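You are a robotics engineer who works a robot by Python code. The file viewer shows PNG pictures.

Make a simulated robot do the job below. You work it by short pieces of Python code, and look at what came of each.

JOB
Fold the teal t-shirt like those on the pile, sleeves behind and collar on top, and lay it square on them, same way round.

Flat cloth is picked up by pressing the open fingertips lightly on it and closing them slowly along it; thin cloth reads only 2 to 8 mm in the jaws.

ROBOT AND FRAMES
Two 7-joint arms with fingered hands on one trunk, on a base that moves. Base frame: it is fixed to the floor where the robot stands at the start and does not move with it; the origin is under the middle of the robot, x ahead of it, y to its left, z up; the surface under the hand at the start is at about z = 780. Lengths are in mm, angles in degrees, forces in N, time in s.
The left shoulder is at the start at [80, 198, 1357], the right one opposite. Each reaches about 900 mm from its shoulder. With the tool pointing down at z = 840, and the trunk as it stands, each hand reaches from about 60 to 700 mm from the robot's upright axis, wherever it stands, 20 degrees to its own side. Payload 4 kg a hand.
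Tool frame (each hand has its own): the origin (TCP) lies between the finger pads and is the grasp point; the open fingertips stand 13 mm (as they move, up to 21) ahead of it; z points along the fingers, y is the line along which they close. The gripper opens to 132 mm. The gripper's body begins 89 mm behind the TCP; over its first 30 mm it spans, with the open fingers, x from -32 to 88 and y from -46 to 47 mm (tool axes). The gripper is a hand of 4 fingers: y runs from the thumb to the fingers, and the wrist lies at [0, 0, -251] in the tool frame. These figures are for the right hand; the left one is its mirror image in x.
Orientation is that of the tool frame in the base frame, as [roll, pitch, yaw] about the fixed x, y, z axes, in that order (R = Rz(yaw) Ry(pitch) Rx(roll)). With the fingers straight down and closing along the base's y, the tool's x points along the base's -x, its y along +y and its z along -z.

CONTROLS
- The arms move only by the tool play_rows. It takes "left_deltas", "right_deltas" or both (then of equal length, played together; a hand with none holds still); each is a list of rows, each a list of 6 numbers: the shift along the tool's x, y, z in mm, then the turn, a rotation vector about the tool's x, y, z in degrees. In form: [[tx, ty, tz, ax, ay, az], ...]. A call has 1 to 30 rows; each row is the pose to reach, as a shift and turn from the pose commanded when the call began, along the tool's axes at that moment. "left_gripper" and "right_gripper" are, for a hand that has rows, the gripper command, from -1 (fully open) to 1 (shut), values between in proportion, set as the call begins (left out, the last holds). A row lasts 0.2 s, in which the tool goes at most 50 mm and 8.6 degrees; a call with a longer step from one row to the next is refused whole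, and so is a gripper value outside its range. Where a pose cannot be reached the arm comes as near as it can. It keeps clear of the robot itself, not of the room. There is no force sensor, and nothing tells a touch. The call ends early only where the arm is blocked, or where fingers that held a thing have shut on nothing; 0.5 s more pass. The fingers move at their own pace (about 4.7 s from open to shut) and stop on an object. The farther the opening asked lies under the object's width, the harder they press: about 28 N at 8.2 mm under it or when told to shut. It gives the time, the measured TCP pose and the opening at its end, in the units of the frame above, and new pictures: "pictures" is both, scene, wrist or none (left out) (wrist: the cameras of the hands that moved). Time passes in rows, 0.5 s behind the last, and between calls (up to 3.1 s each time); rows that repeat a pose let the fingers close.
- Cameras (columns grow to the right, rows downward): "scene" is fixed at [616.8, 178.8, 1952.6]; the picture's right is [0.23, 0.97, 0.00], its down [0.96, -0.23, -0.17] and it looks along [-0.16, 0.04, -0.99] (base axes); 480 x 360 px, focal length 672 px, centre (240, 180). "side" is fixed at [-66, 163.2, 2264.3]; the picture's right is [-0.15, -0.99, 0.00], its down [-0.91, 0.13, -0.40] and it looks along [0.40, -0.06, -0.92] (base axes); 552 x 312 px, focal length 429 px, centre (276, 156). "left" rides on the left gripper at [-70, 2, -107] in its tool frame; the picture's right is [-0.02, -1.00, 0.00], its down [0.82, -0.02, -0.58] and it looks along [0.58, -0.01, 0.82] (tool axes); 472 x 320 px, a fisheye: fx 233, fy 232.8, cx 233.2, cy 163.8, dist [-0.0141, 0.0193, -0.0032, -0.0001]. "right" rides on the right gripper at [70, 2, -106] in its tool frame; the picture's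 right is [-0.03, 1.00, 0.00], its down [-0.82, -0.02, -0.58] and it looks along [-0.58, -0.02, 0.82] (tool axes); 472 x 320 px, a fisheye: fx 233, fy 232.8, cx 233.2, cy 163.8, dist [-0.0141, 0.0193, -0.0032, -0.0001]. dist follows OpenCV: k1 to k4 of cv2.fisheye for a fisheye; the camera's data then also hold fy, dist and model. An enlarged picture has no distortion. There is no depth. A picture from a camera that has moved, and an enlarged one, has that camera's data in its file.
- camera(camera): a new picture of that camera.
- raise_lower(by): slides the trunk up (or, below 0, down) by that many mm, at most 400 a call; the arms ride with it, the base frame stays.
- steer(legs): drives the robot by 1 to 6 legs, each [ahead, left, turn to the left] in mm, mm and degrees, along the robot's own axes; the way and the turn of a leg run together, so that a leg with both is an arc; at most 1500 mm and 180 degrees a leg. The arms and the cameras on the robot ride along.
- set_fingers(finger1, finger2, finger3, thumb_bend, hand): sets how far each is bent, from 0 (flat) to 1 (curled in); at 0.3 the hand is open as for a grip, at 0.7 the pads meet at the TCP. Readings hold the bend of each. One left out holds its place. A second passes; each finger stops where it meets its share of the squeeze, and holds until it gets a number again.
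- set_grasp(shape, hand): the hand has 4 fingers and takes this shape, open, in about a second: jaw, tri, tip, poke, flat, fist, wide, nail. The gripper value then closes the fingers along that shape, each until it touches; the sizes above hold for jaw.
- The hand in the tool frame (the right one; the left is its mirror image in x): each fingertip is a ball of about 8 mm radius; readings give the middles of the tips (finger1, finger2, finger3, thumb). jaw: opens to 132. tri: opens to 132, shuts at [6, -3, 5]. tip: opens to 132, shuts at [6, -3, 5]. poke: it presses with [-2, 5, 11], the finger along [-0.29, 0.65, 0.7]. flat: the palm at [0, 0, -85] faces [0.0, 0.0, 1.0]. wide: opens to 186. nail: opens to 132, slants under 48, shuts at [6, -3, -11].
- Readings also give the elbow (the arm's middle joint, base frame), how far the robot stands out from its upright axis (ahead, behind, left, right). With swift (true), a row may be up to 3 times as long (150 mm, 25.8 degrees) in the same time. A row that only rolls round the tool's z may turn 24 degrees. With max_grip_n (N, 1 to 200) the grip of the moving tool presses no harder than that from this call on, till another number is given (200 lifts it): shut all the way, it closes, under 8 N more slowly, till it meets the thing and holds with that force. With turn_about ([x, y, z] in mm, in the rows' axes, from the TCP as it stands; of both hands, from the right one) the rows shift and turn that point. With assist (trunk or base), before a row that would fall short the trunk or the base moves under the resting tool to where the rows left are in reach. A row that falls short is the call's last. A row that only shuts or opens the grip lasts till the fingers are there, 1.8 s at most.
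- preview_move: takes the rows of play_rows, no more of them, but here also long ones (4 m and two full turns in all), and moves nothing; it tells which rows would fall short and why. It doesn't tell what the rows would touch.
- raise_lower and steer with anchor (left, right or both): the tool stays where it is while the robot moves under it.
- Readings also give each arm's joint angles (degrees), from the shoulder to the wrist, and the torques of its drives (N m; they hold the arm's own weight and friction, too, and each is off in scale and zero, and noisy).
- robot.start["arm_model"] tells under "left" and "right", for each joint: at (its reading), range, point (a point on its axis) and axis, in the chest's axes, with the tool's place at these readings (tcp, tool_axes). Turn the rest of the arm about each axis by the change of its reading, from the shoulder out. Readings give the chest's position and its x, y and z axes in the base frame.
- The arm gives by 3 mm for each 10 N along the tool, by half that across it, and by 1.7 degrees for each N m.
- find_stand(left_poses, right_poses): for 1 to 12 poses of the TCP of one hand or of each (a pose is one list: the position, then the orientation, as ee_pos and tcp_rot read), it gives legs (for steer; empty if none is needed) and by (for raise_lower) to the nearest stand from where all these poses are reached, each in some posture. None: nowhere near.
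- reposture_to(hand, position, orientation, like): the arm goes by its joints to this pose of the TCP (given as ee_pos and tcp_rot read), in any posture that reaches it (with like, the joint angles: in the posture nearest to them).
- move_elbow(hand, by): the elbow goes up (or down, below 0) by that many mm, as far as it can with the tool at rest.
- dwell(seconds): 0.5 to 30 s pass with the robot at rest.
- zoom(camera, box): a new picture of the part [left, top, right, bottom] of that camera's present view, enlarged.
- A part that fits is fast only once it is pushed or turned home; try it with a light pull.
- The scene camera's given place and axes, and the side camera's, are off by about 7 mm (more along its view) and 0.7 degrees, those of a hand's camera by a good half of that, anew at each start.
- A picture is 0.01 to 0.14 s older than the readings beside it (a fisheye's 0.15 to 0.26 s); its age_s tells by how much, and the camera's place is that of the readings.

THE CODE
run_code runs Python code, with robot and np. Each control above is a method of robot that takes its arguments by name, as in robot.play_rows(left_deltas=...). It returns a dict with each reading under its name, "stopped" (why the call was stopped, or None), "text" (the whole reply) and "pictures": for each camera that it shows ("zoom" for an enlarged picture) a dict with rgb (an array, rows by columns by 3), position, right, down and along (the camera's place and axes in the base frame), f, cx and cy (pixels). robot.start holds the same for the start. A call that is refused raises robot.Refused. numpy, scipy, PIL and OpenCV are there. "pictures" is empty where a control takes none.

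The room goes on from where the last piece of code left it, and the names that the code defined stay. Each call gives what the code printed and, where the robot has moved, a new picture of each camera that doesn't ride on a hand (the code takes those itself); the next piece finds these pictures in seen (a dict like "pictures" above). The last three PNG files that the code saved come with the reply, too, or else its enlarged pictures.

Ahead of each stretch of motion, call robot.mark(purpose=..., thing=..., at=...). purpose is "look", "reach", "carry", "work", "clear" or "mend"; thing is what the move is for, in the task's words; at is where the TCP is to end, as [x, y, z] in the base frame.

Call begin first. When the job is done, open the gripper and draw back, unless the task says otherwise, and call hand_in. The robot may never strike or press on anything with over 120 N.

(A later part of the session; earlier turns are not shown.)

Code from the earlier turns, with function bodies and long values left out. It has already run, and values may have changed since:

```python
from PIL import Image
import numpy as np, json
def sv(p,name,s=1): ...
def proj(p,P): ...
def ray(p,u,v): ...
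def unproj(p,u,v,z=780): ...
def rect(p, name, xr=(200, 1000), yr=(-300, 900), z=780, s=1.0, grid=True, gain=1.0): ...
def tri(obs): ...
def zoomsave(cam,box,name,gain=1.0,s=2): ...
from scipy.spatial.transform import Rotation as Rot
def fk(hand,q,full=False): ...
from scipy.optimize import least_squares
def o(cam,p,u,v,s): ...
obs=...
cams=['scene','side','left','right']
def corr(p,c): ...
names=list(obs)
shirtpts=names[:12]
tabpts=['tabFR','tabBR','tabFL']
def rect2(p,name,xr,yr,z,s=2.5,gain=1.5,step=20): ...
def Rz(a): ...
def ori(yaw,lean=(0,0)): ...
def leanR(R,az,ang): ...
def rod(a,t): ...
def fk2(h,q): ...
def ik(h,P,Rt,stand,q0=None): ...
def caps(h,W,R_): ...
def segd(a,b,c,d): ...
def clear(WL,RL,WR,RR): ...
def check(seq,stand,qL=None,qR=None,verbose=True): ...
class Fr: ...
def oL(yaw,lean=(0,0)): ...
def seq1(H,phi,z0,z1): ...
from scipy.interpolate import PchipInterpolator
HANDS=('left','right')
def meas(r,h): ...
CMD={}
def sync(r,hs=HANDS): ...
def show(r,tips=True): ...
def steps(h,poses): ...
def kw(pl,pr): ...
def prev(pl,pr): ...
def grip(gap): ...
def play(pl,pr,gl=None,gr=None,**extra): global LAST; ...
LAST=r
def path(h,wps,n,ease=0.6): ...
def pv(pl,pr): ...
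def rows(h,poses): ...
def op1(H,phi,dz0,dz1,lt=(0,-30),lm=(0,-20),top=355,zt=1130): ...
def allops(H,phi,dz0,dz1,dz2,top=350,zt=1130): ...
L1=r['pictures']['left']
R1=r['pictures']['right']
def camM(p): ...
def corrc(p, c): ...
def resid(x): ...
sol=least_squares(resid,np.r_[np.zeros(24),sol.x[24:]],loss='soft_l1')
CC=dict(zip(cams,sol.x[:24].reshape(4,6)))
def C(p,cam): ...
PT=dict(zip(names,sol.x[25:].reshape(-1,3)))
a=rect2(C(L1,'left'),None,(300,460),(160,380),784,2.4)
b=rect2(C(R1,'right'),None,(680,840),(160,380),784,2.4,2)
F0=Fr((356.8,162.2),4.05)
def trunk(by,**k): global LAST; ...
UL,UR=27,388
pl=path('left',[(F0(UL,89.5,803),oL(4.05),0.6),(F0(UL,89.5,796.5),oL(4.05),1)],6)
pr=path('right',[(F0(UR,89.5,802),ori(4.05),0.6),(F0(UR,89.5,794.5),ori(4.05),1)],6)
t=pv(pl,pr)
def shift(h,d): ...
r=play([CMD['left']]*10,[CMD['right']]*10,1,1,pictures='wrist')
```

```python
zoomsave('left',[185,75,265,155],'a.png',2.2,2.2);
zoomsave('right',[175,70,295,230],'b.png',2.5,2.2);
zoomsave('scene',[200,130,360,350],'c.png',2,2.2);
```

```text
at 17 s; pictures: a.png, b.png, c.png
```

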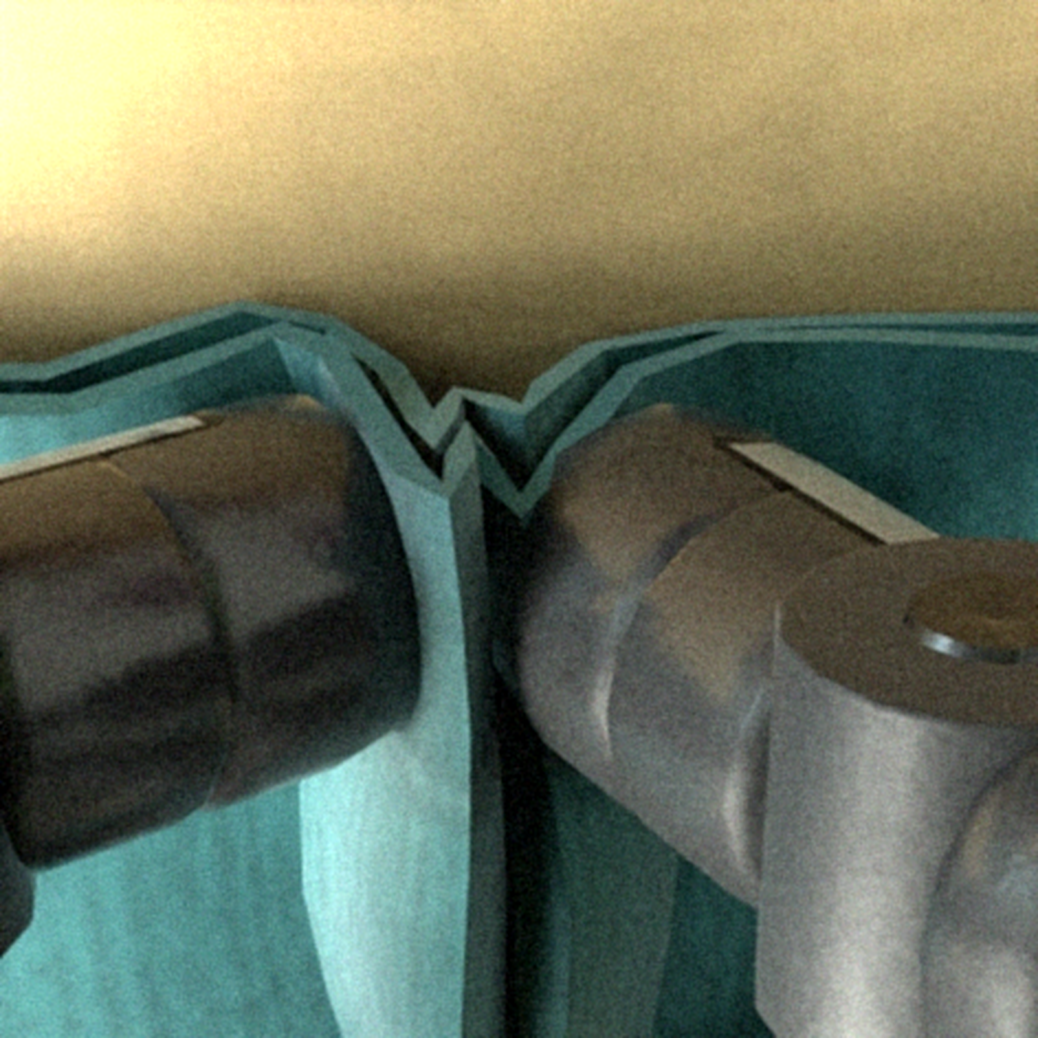

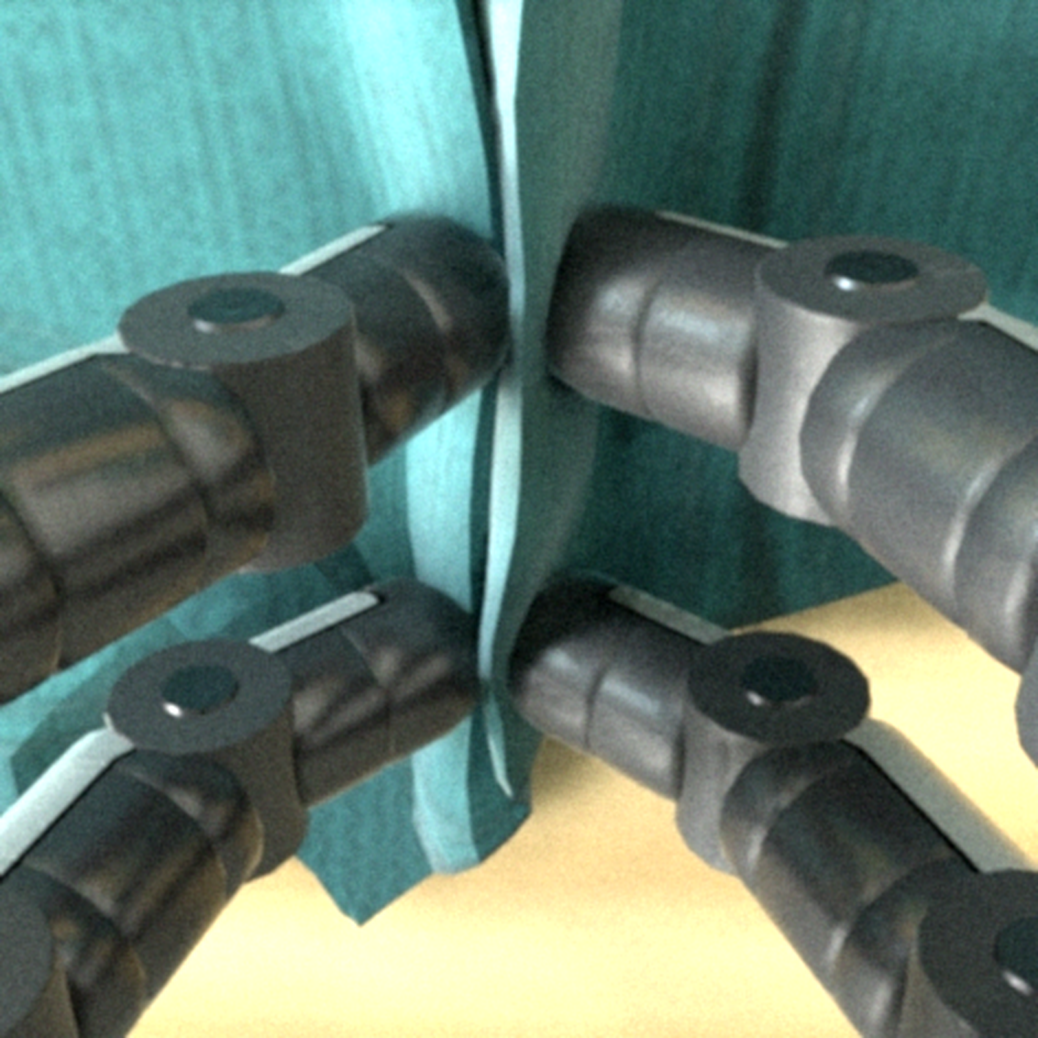

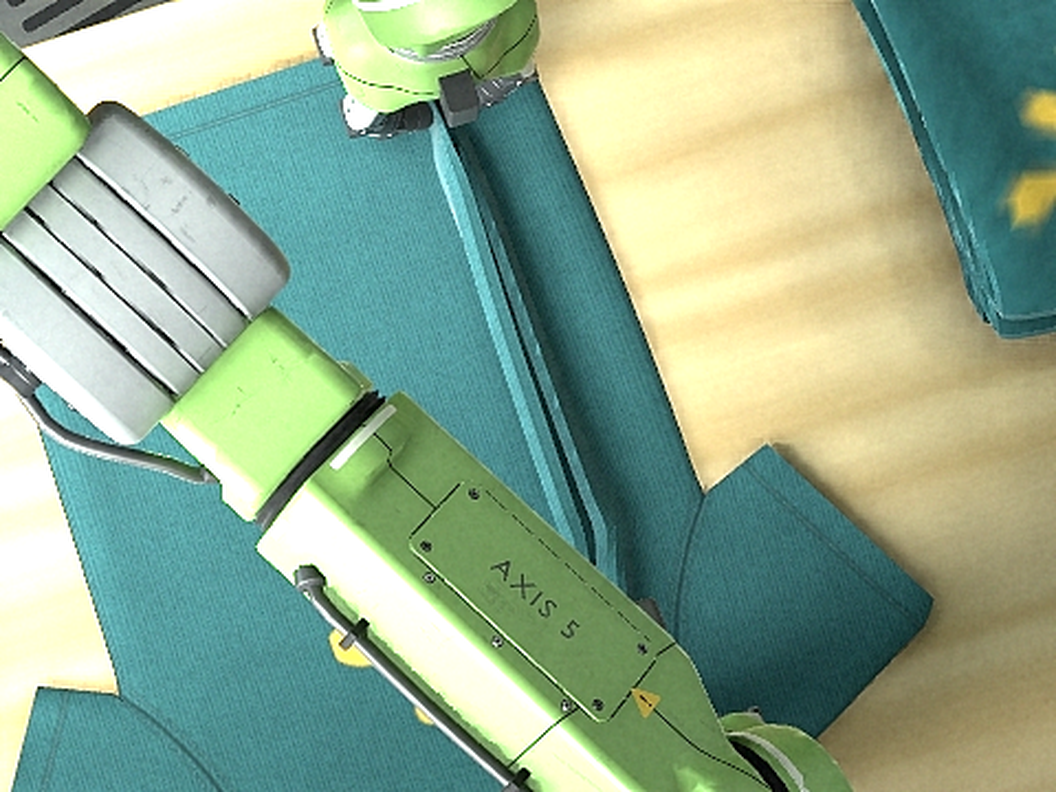

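```python
robot.mark(purpose='work',thing='teal t-shirt: lift by its left fold line, lay it face down with that side folded behind',at=[365,140,805])
r=trunk(160);show(r)
def snap(gain=1.3):
    out={}
    for h,n in (('left','a.png'),('right','b.png')):
        p=robot.camera(camera=h)['pictures'][h];out[h]=p
        Image.fromarray(np.clip(p['rgb']*float(gain),0,255).astype(np.uint8)).resize((1038,704),Image.LANCZOS).save(n)
    return out
W=snap()
```

```text
t 19.6 stopped None base [112.4, 112.6, 17.7] chest [112.2, 114.9, 1406.2]
left [377.7 252.5 953.3] err [ 0.3 -0.9 -0.4] [ 0.1  0.1 -0.2] gap 0.0 q [ -34.  -45.   60.   94.   56. -142.  -14.] elb [89.0, 337.0, 1135.0]
   tips y [12.1 10.2 -7.5 -5. ] z [4.9 5.9 5.5 5.9] bottom z [940.4 939.4 939.8 939.4] tq [-1.77, 2.99, 7.79, 5.66, 0.26, 0.07, 0.25]
right [736.8 277.2 952.3] err [-0.7 -1.7  0.1] [ 0.3  0.2 -0.1] gap 0.0 q [-16.  44.  19.  27. 145. 109.  84.] elb [481.0, 106.0, 1242.0]
   tips y [  8.8   5.2 -10.   -7.4] z [5.8 6.6 6.  4.5] bottom z [938.6 937.7 938.2 939.8] tq [-1.59, 18.58, 14.44, 7.86, -0.22, 0.13, 0.1]
at 20 s; pictures: scene, side, a.png, b.png
```

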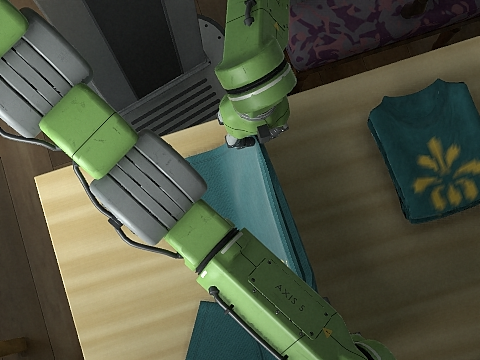

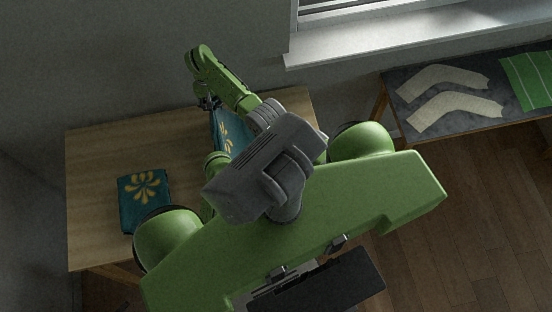

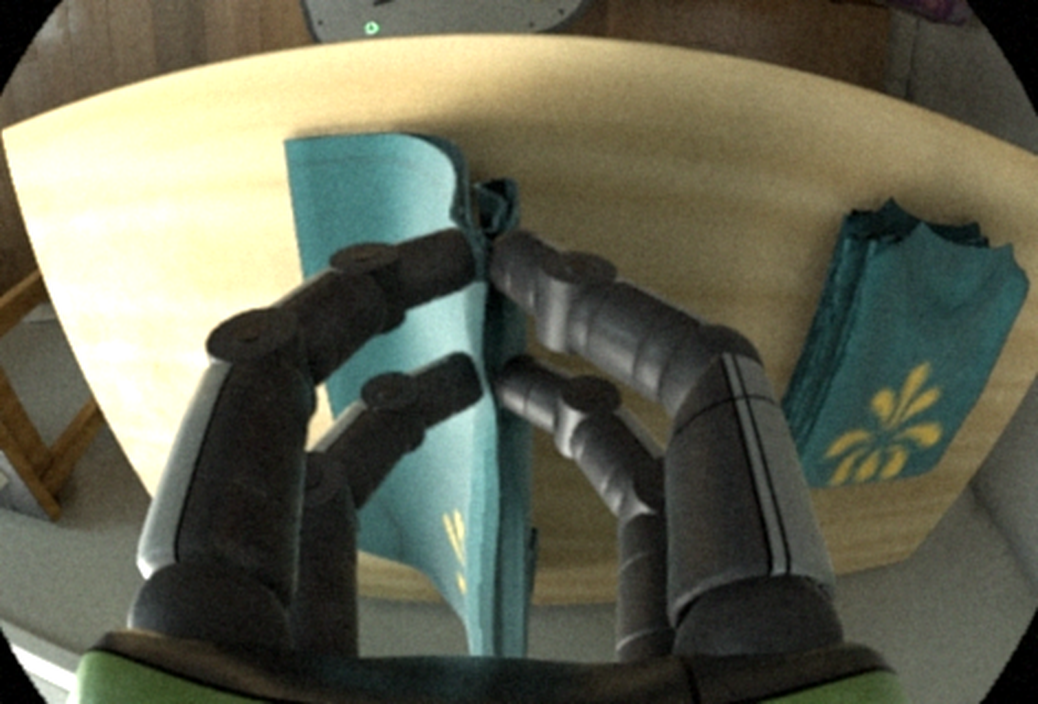

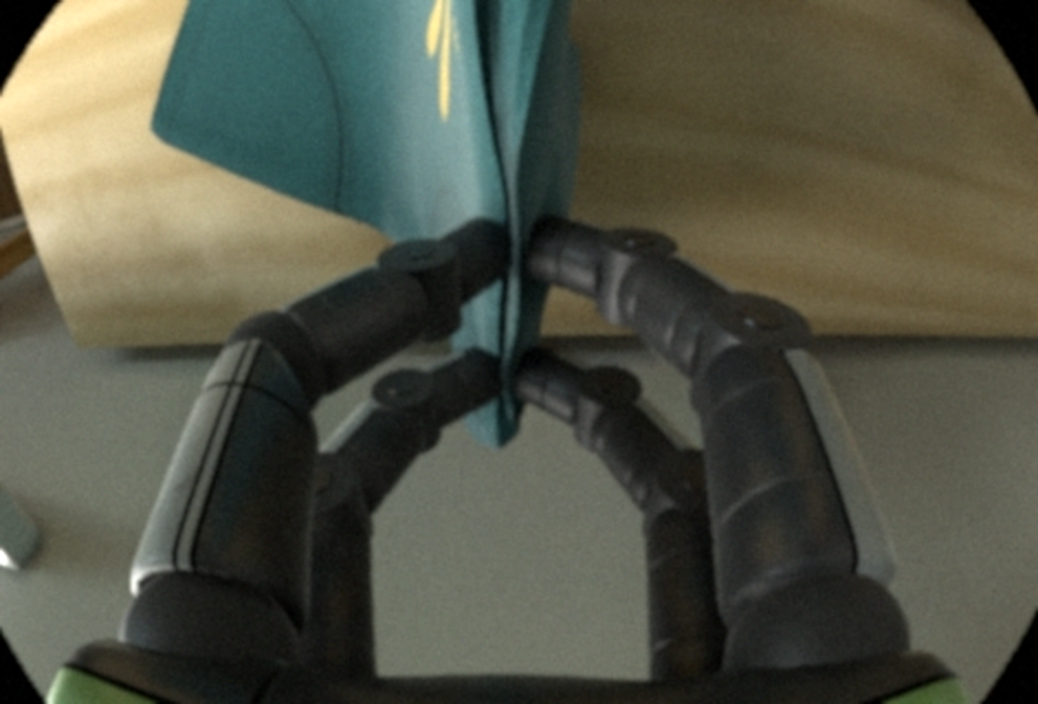

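```python
def tcp(P,R_,d=5.5): return (np.array(P,float)-R_[:,2]*d,R_)
def lerp(a,b,t): return np.array(a,float)*(1-t)+np.array(b,float)*t
def line_pose(c,ang,half,lL,lR):
    u=np.array([np.cos(np.radians(ang)),np.sin(np.radians(ang)),0])
    return tcp(c-u*half,oL(ang,lL)),tcp(c+u*half,ori(ang,lR))
def ease(n,e=0.6):
    s=np.arange(1,n+1)/n;return (1-e)*s+e*(0.5-0.5*np.cos(np.pi*s))
G=Fr((335,117),-6)
c0=(CMD['left'][0]+CMD['right'][0])/2-[0,0,5.5];c1=G(207.5,350,1119)
pl=[];pr=[]
for s in ease(14):
    c=lerp(c0,c1,s)
    a,b=line_pose(c,4.05+(G.a-4.05)*s,180.5-1.0*s,(0,-30*min(1,s*1.1)),(-18*s,-14*s));pl.append(a);pr.append(b)
t=pv(pl,pr);print(t,steps('left',pl),steps('right',pr))
if 'short' not in t:
    r=play(pl,pr);show(r);W=snap()
```

```text
every row is in reach (np.float64(25.6), np.float64(3.3)) (np.float64(21.4), np.float64(2.4))
t 24.1 stopped None base [112.4, 112.6, 17.7] chest [112.0, 115.6, 1410.7]
left [ 398.9  457.1 1125.2] err [-0.2 -2.3  1.4] [0.  0.  0.3] gap 0.0 q [ -17.  -52.   86.   92.   41. -165.  -40.] elb [119.0, 326.0, 1189.0]
   tips y [11.3 10.2 -7.5 -5. ] z [4.9 5.9 5.5 5.9] bottom z [1107.3 1107.  1116.2 1114.6] tq [-1.56, 3.66, 8.02, 4.21, -0.72, -0.25, 0.2]
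right [ 753.7  421.5 1124.9] err [-1.  -2.   0.8] [-0.1 -0.1 -0.1] gap 0.0 q [-27.  50.  21.  42. 140. 109. 105.] elb [457.0, 159.0, 1278.0]
   tips y [  8.8   5.2 -10.4  -7.4] z [5.8 6.6 4.7 4.5] bottom z [1108.3 1117.8 1115.6 1105.5] tq [-1.72, 19.36, 15.63, 8.37, -0.51, -0.25, 0.13]
at 25 s; pictures: scene, side, a.png, b.png
```

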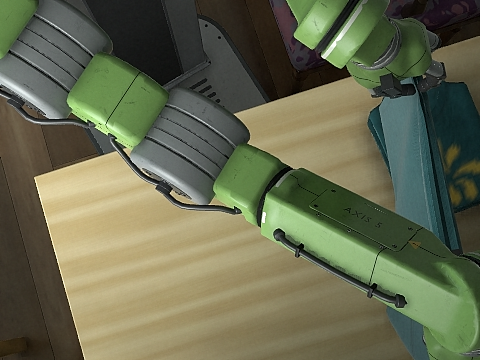

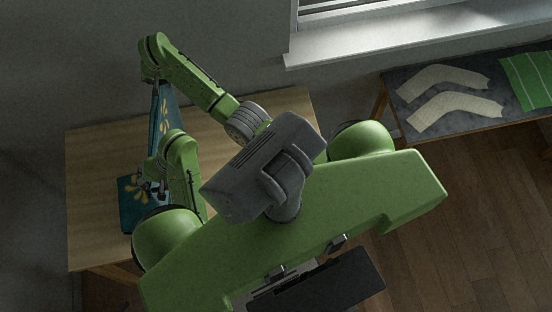

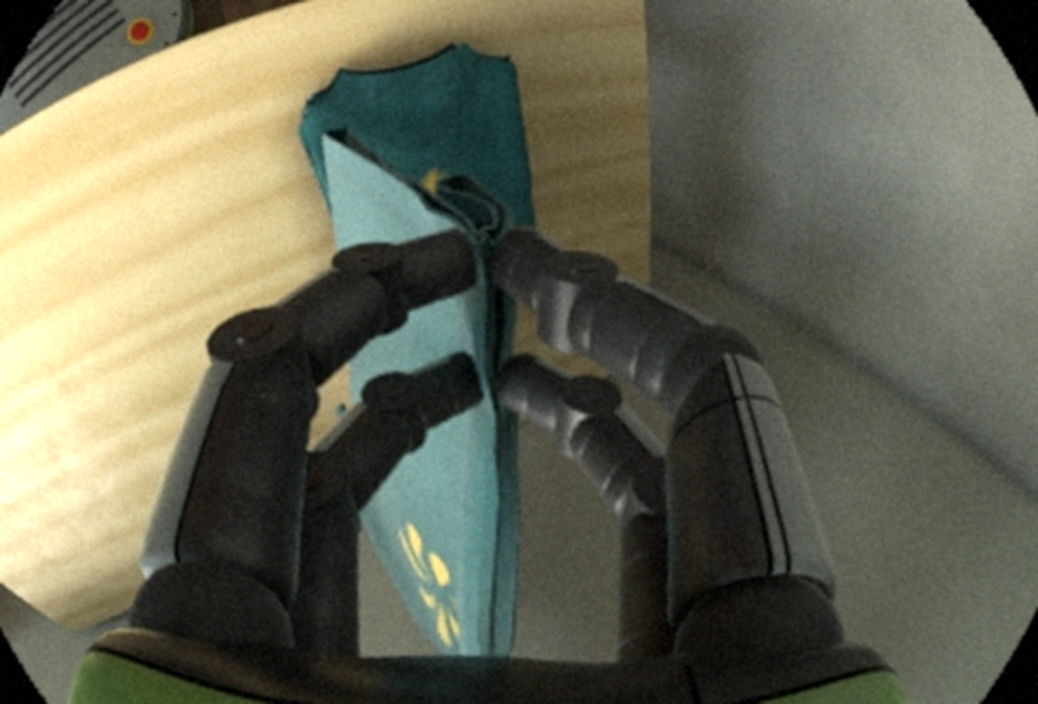

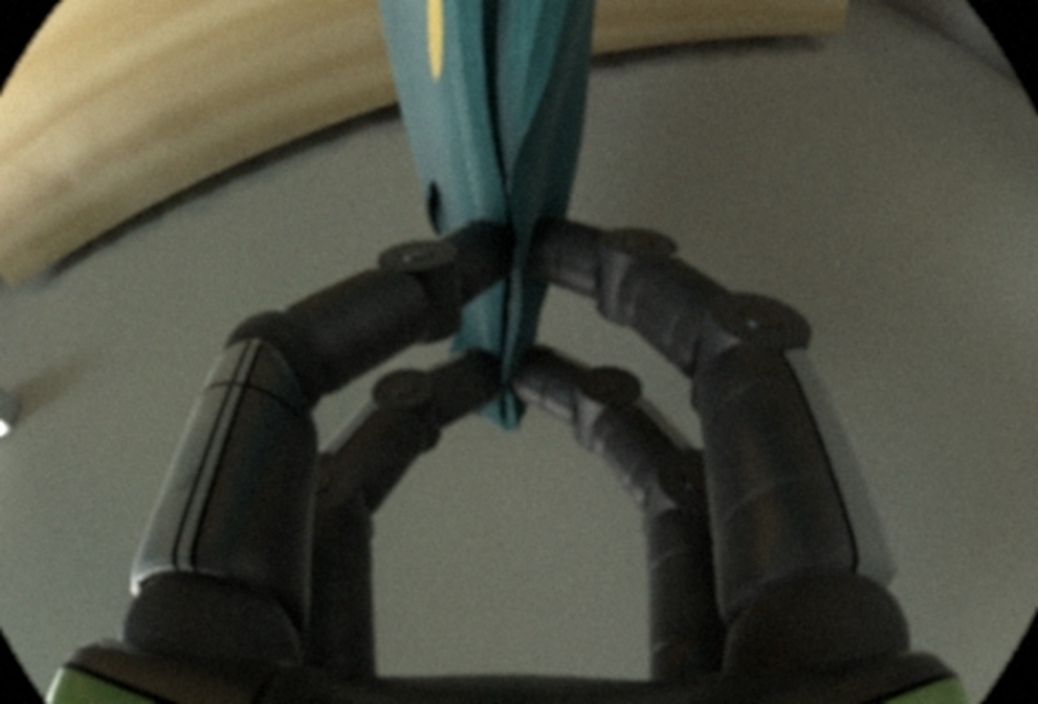

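```python
zs=zoomsave('scene',[330,200,480,360],'a.png',2,2.2)
zl=zoomsave('left',[110,120,250,300],'b.png',1.5,2.2)
zd=zoomsave('side',[110,60,230,200],'c.png',2,2)
```

```text
at 25 s; pictures: a.png, b.png, c.png
```

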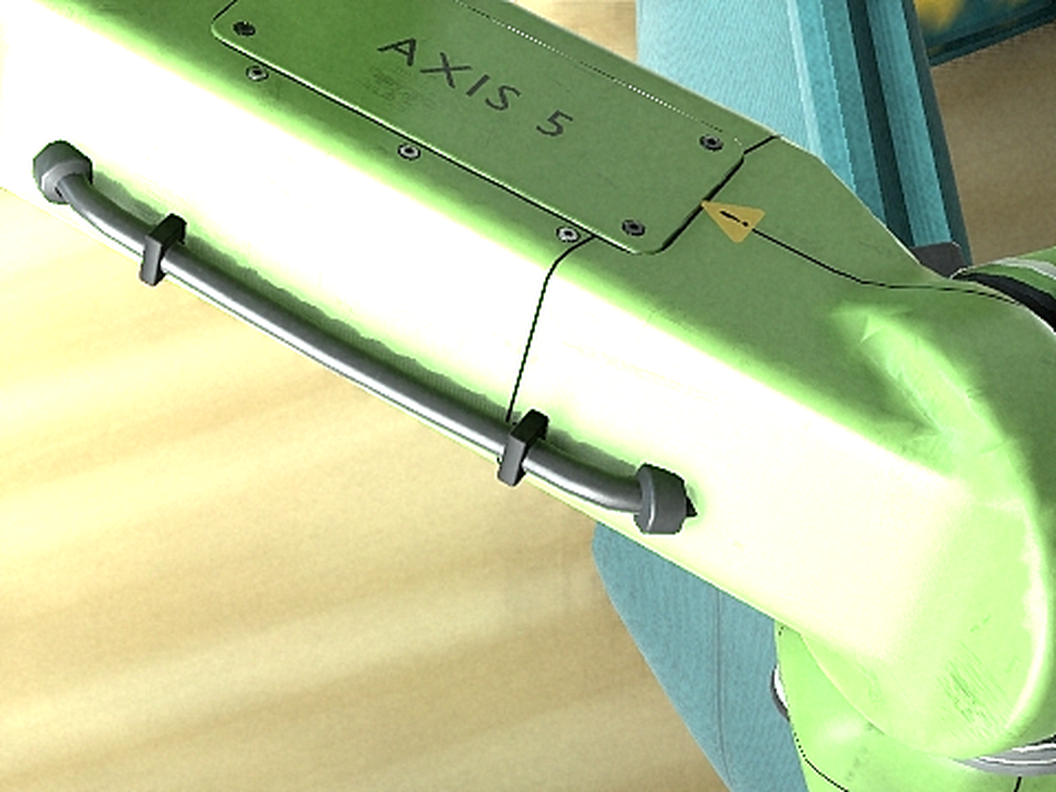

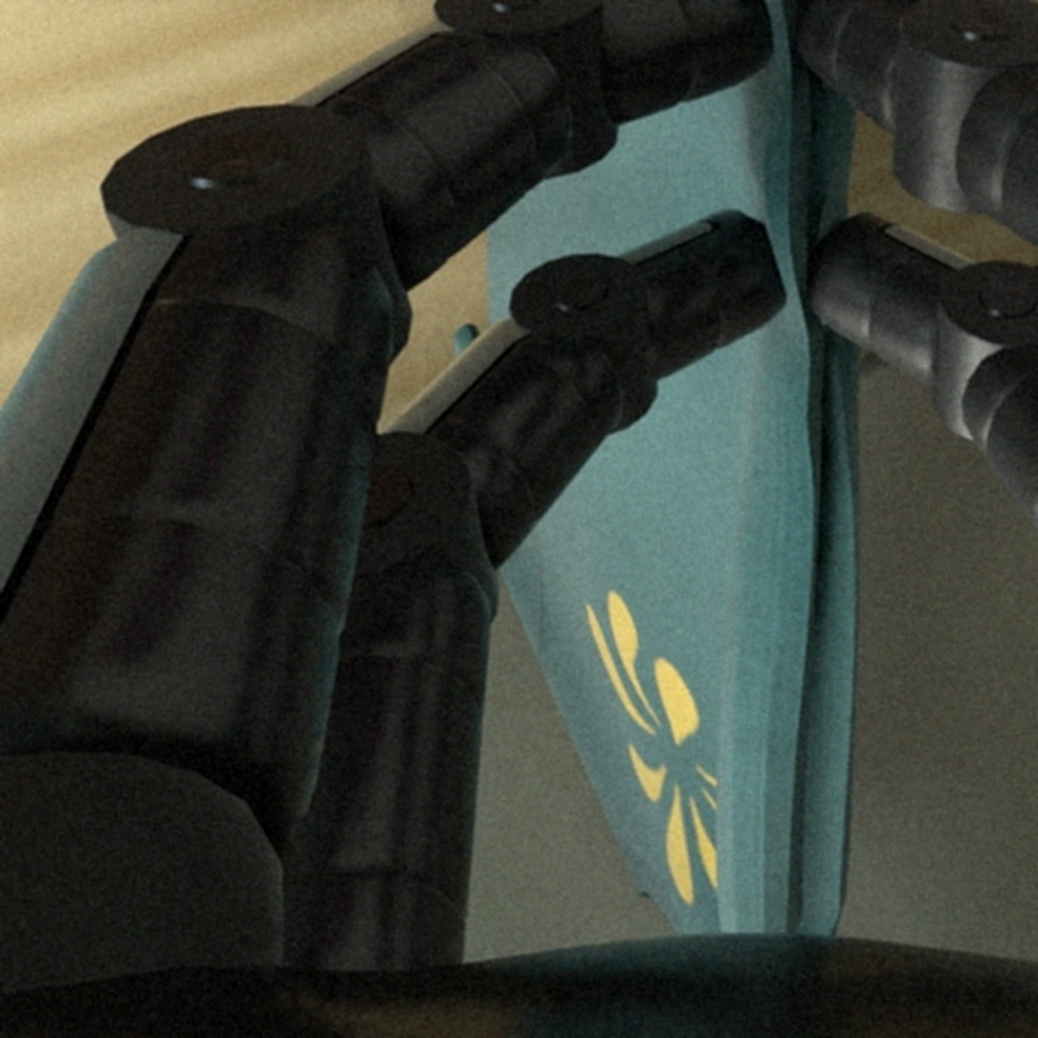

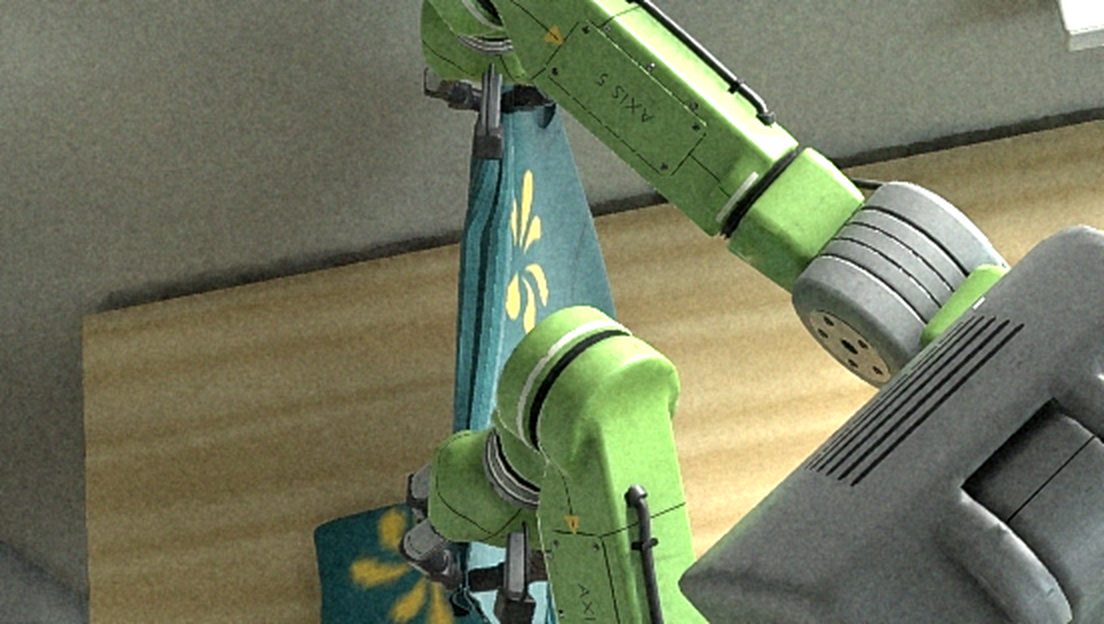

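```python
print('tip',G.inv(unproj(C(zs,'scene'),594/2.2,545/2.2,795)))
fv=PchipInterpolator([0,0.2,0.5,0.85,1],[350,272,170,48,-2]);fz=PchipInterpolator([0,0.2,0.5,0.85,1],[1119,1059,955,836,801])
pl=[];pr=[]
for s in ease(22,0.5):
    a,b=line_pose(G(207.5,float(fv(s)),float(fz(s))),G.a,179.5+1.0*min(1,s*1.5),(0,-30+17*s),(-18*max(0,1-s*1.6),-14+3*s));pl.append(a);pr.append(b)
t=pv(pl,pr);print(t,steps('left',pl),steps('right',pr))
if 'short' not in t:
    r=play(pl,pr);show(r);W=snap()
```

```text
tip [334.02338432 324.29247114]
every row is in reach (np.float64(28.9), np.float64(1.0)) (np.float64(29.0), np.float64(1.7))
t 30.1 stopped None base [112.4, 112.6, 17.7] chest [112.1, 113.0, 1408.4]
left [361.1 109.3 807.4] err [-0.4 -1.7  1. ] [0.  0.1 0. ] gap 0.0 q [ -68.  -20.   50.   54.   28. -114.   -8.] elb [162.0, 282.0, 1122.0]
   tips y [11.3 10.2 -7.5 -5. ] z [4.9 5.9 5.5 5.9] bottom z [792.1 791.3 795.7 794.8] tq [-1.8, 9.45, 8.26, 4.62, 0.0, -0.06, 0.21]
right [720.   72.6 807.3] err [-0.6 -0.8  0.9] [0.3 0.2 0.1] gap 0.0 q [  9.  17.  18.  47. 162.  95.  74.] elb [420.0, -23.0, 1132.0]
   tips y [  8.8   5.2 -10.4  -7.4] z [5.8 6.6 4.7 4.5] bottom z [795.4 793.8 792.6 793.5] tq [-2.27, 13.75, 12.76, 7.73, -0.11, 0.12, 0.19]
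at 30 s; pictures: scene, side, a.png, b.png
```

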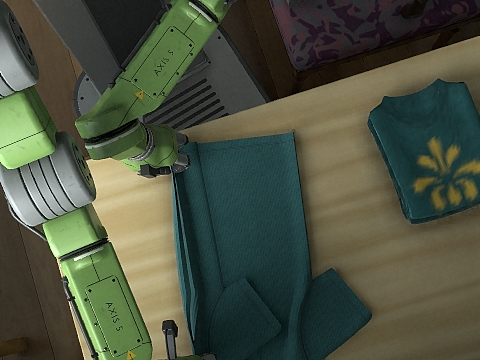

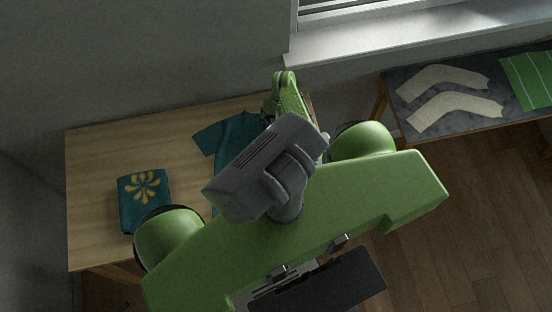

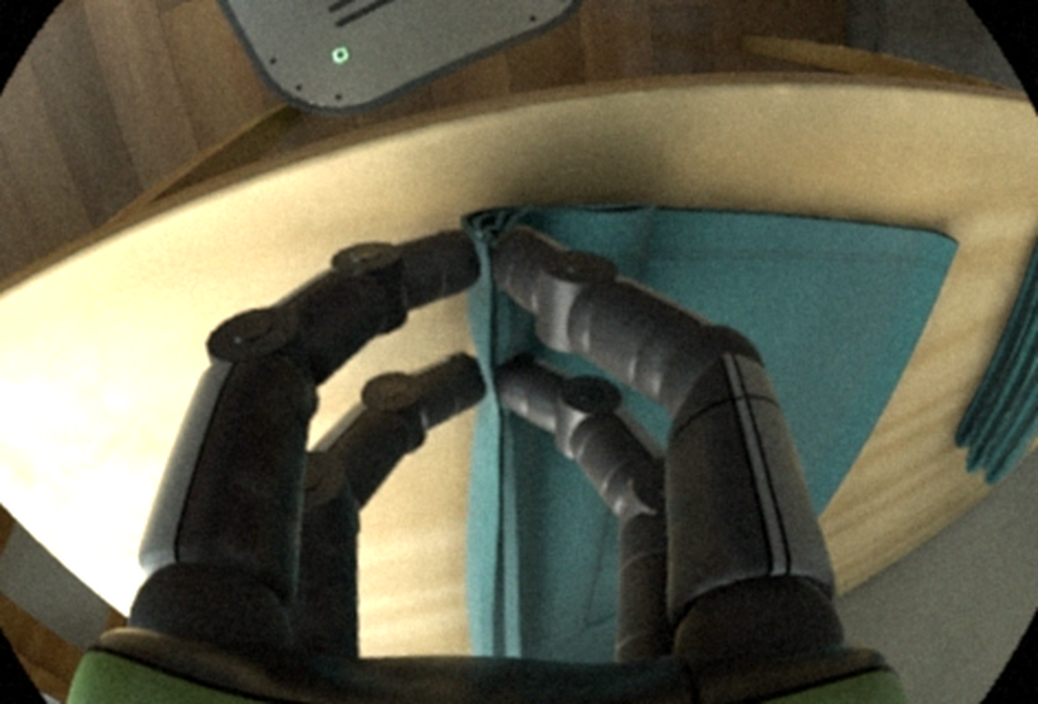

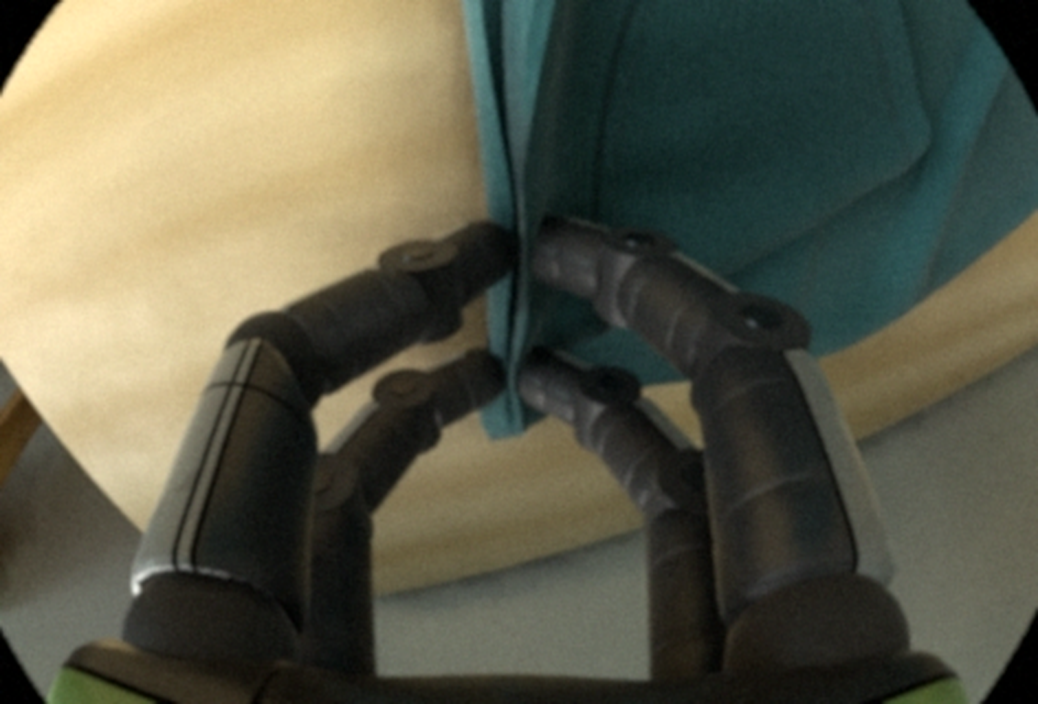

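```python
zs=zoomsave('scene',[130,120,400,360],'/tmp/x.png',2,2.2)
rect2(C(zs,'scene'),'a.png',(300,780),(40,460),785,2.2,2.0)
zoomsave('right',[250,0,472,180],'b.png',2.5,2.2);
zoomsave('left',[190,75,320,155],'c.png',2,2.2);
```

```text
at 30 s; pictures: a.png, b.png, c.png
```

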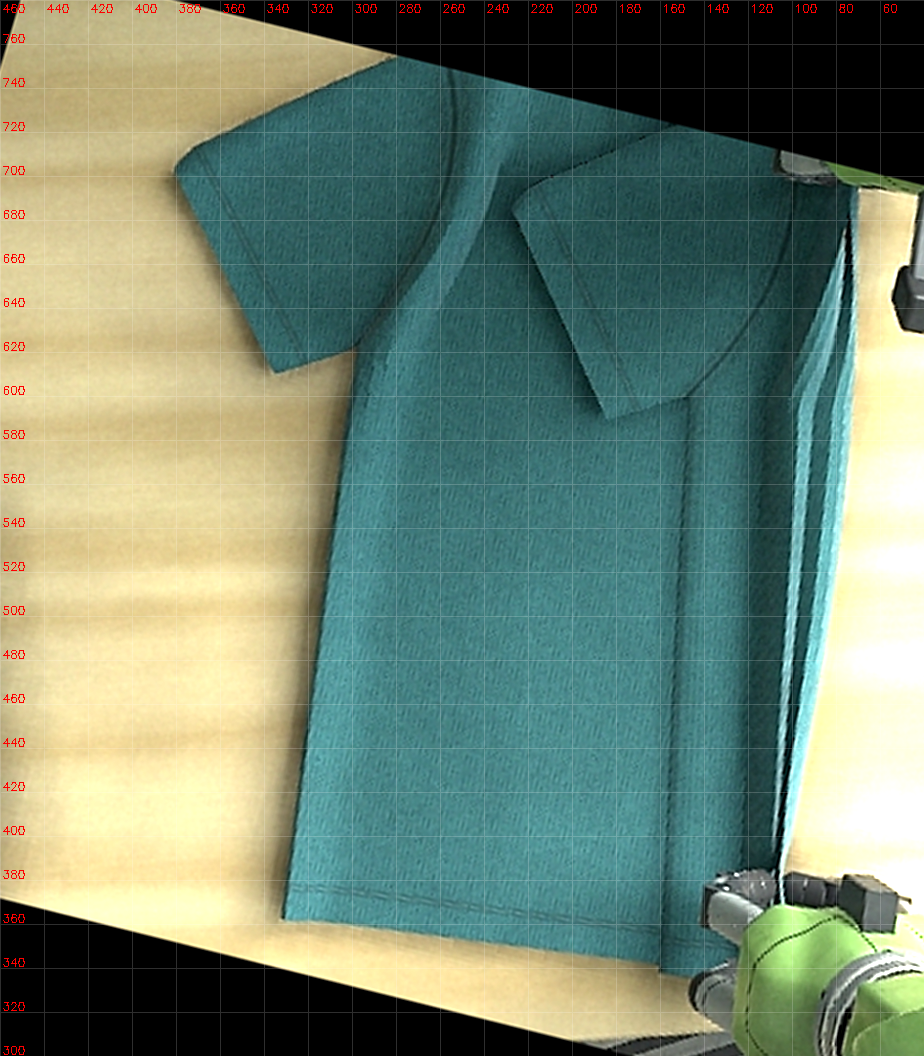

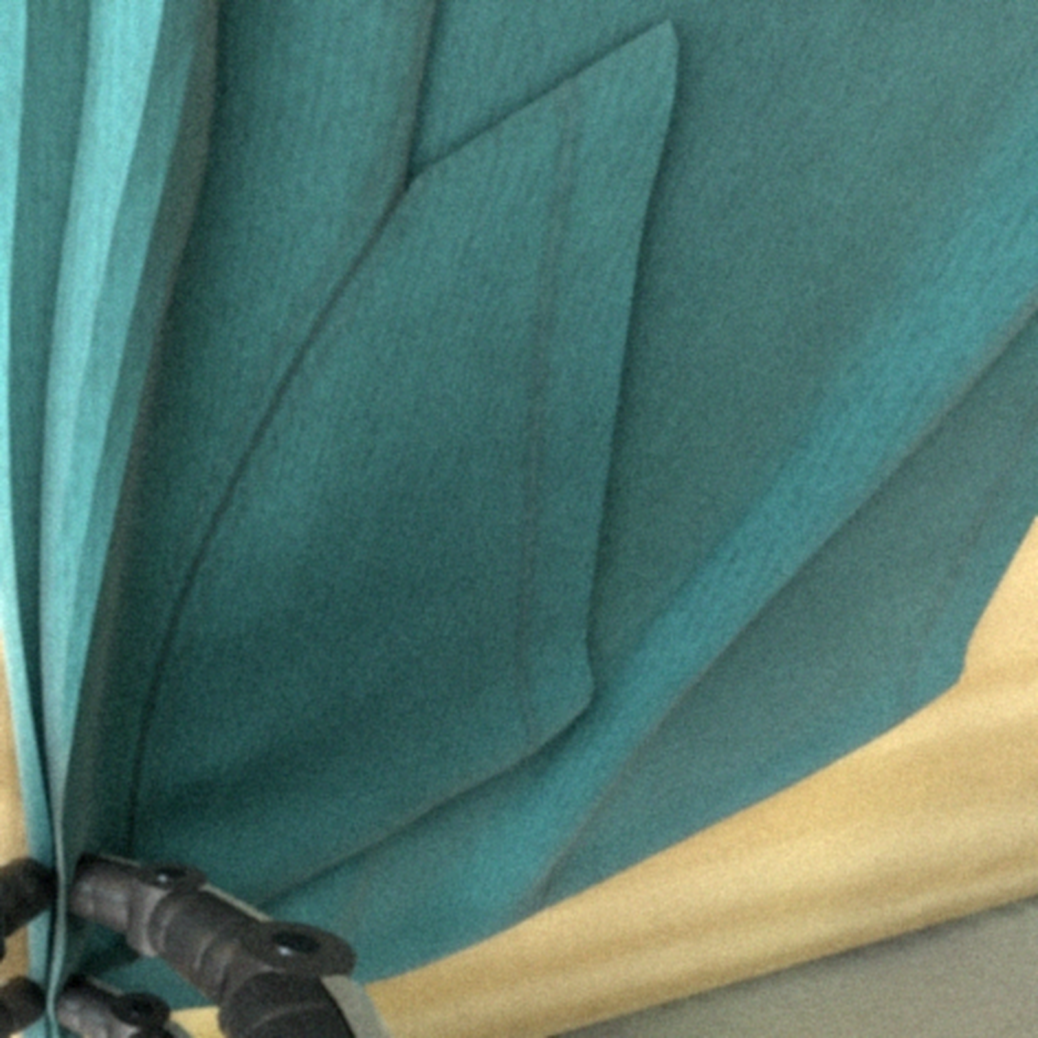

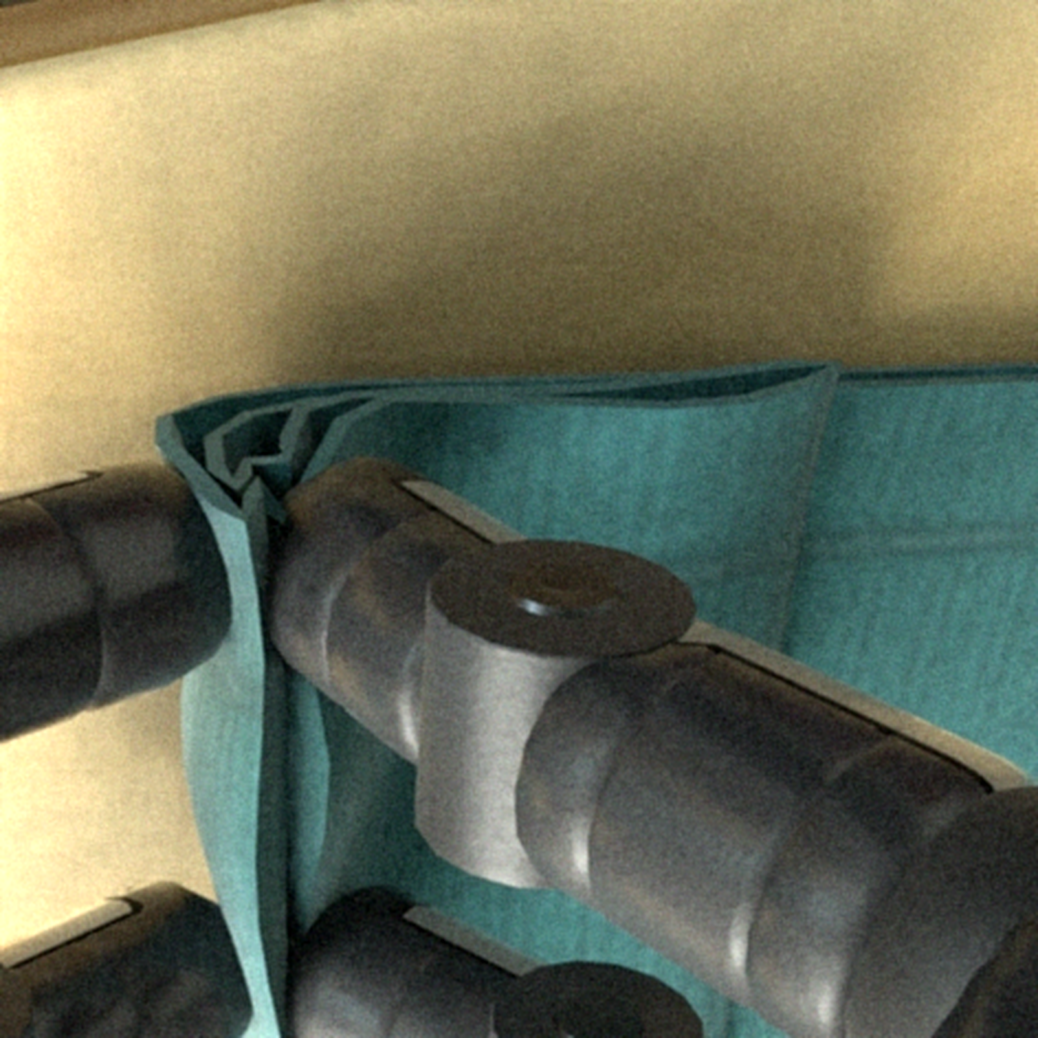

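```python
robot.mark(purpose='clear',thing='teal t-shirt, first side fold',at=[360,90,850])
v3=np.r_[G.v,0];u3=np.r_[G.u,0];Z=np.array([0,0,1.])
dv=[0,0,-2,-6,-11,-16,-21,-25,-28,-30,-30,-28];dz=[0,0,0,0,0,0,0,1,5,14,28,42]
pl=[shift('left',v3*a+Z*b) for a,b in zip(dv,dz)];pr=[shift('right',v3*a+Z*b) for a,b in zip(dv,dz)]
t=pv(pl,pr);print(t)
if 'short' not in t:
    r=play(pl,pr,grip(44),grip(44));show(r);W=snap()
```

```text
left hand would fall short: row 10, 11, 12 (row 10: the arm would meet the other arm; short by 7.0 mm and 0.0 degrees; no clear posture reaches the last pose from here; it does with the base 100.0 mm ahead and 0.0 to the left; it does with the tool turned by [15.0, -2.0, 0.0] degrees about the base axes; with assist the robot looks for a place from which the rows are in reach)
at 30 s; pictures: scene, side
```

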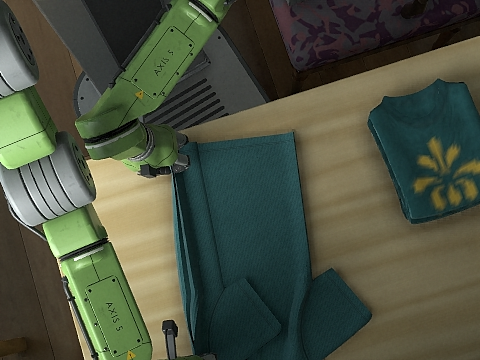

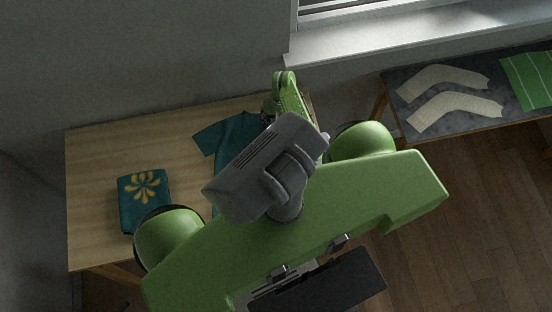

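```python
ln=np.clip((np.arange(12)-1)/8,0,1)
pl=[(shift('left',v3*a+Z*b)[0],oL(G.a,(0,-13*(1-l)))) for a,b,l in zip(dv,dz,ln)]
pr=[(shift('right',v3*a+Z*b)[0],ori(G.a,(0,-11+6*l))) for a,b,l in zip(dv,dz,ln)]
t=pv(pl,pr);print(t)
if 'short' not in t:
    r=play(pl,pr,grip(44),grip(44));show(r);W=snap()
```

```text
every row is in reach
t 33.8 stopped None base [112.4, 112.6, 17.7] chest [112.1, 113.2, 1408.4]
left [358.2  82.  848.9] err [-0.4 -1.1  0.5] [ 0.2  0.2 -0.1] gap 45.1 q [ -64.  -28.   56.   64.   36. -112.  -13.] elb [147.0, 303.0, 1129.0]
   tips y [ 29.9  29.8 -30.1 -29.6] z [5.3 5.  5.2 5.7] bottom z [835.6 835.7 835.7 835.4] tq [-1.01, 9.3, 8.69, 4.87, -0.08, 0.25, 0.2]
right [717.4  44.4 848.7] err [-0.2 -1.2  0.3] [ 0.4  0.1 -0. ] gap 44.4 q [  9.  12.  26.  52. 151. 108.  70.] elb [412.0, -25.0, 1135.0]
   tips y [ 29.9  29.7 -29.9 -29.6] z [4.6 5.  4.4 4.9] bottom z [839.  838.5 833.5 833.1] tq [-1.96, 11.71, 13.52, 8.26, -0.2, 0.29, 0.11]
at 34 s; pictures: scene, side, a.png, b.png
```

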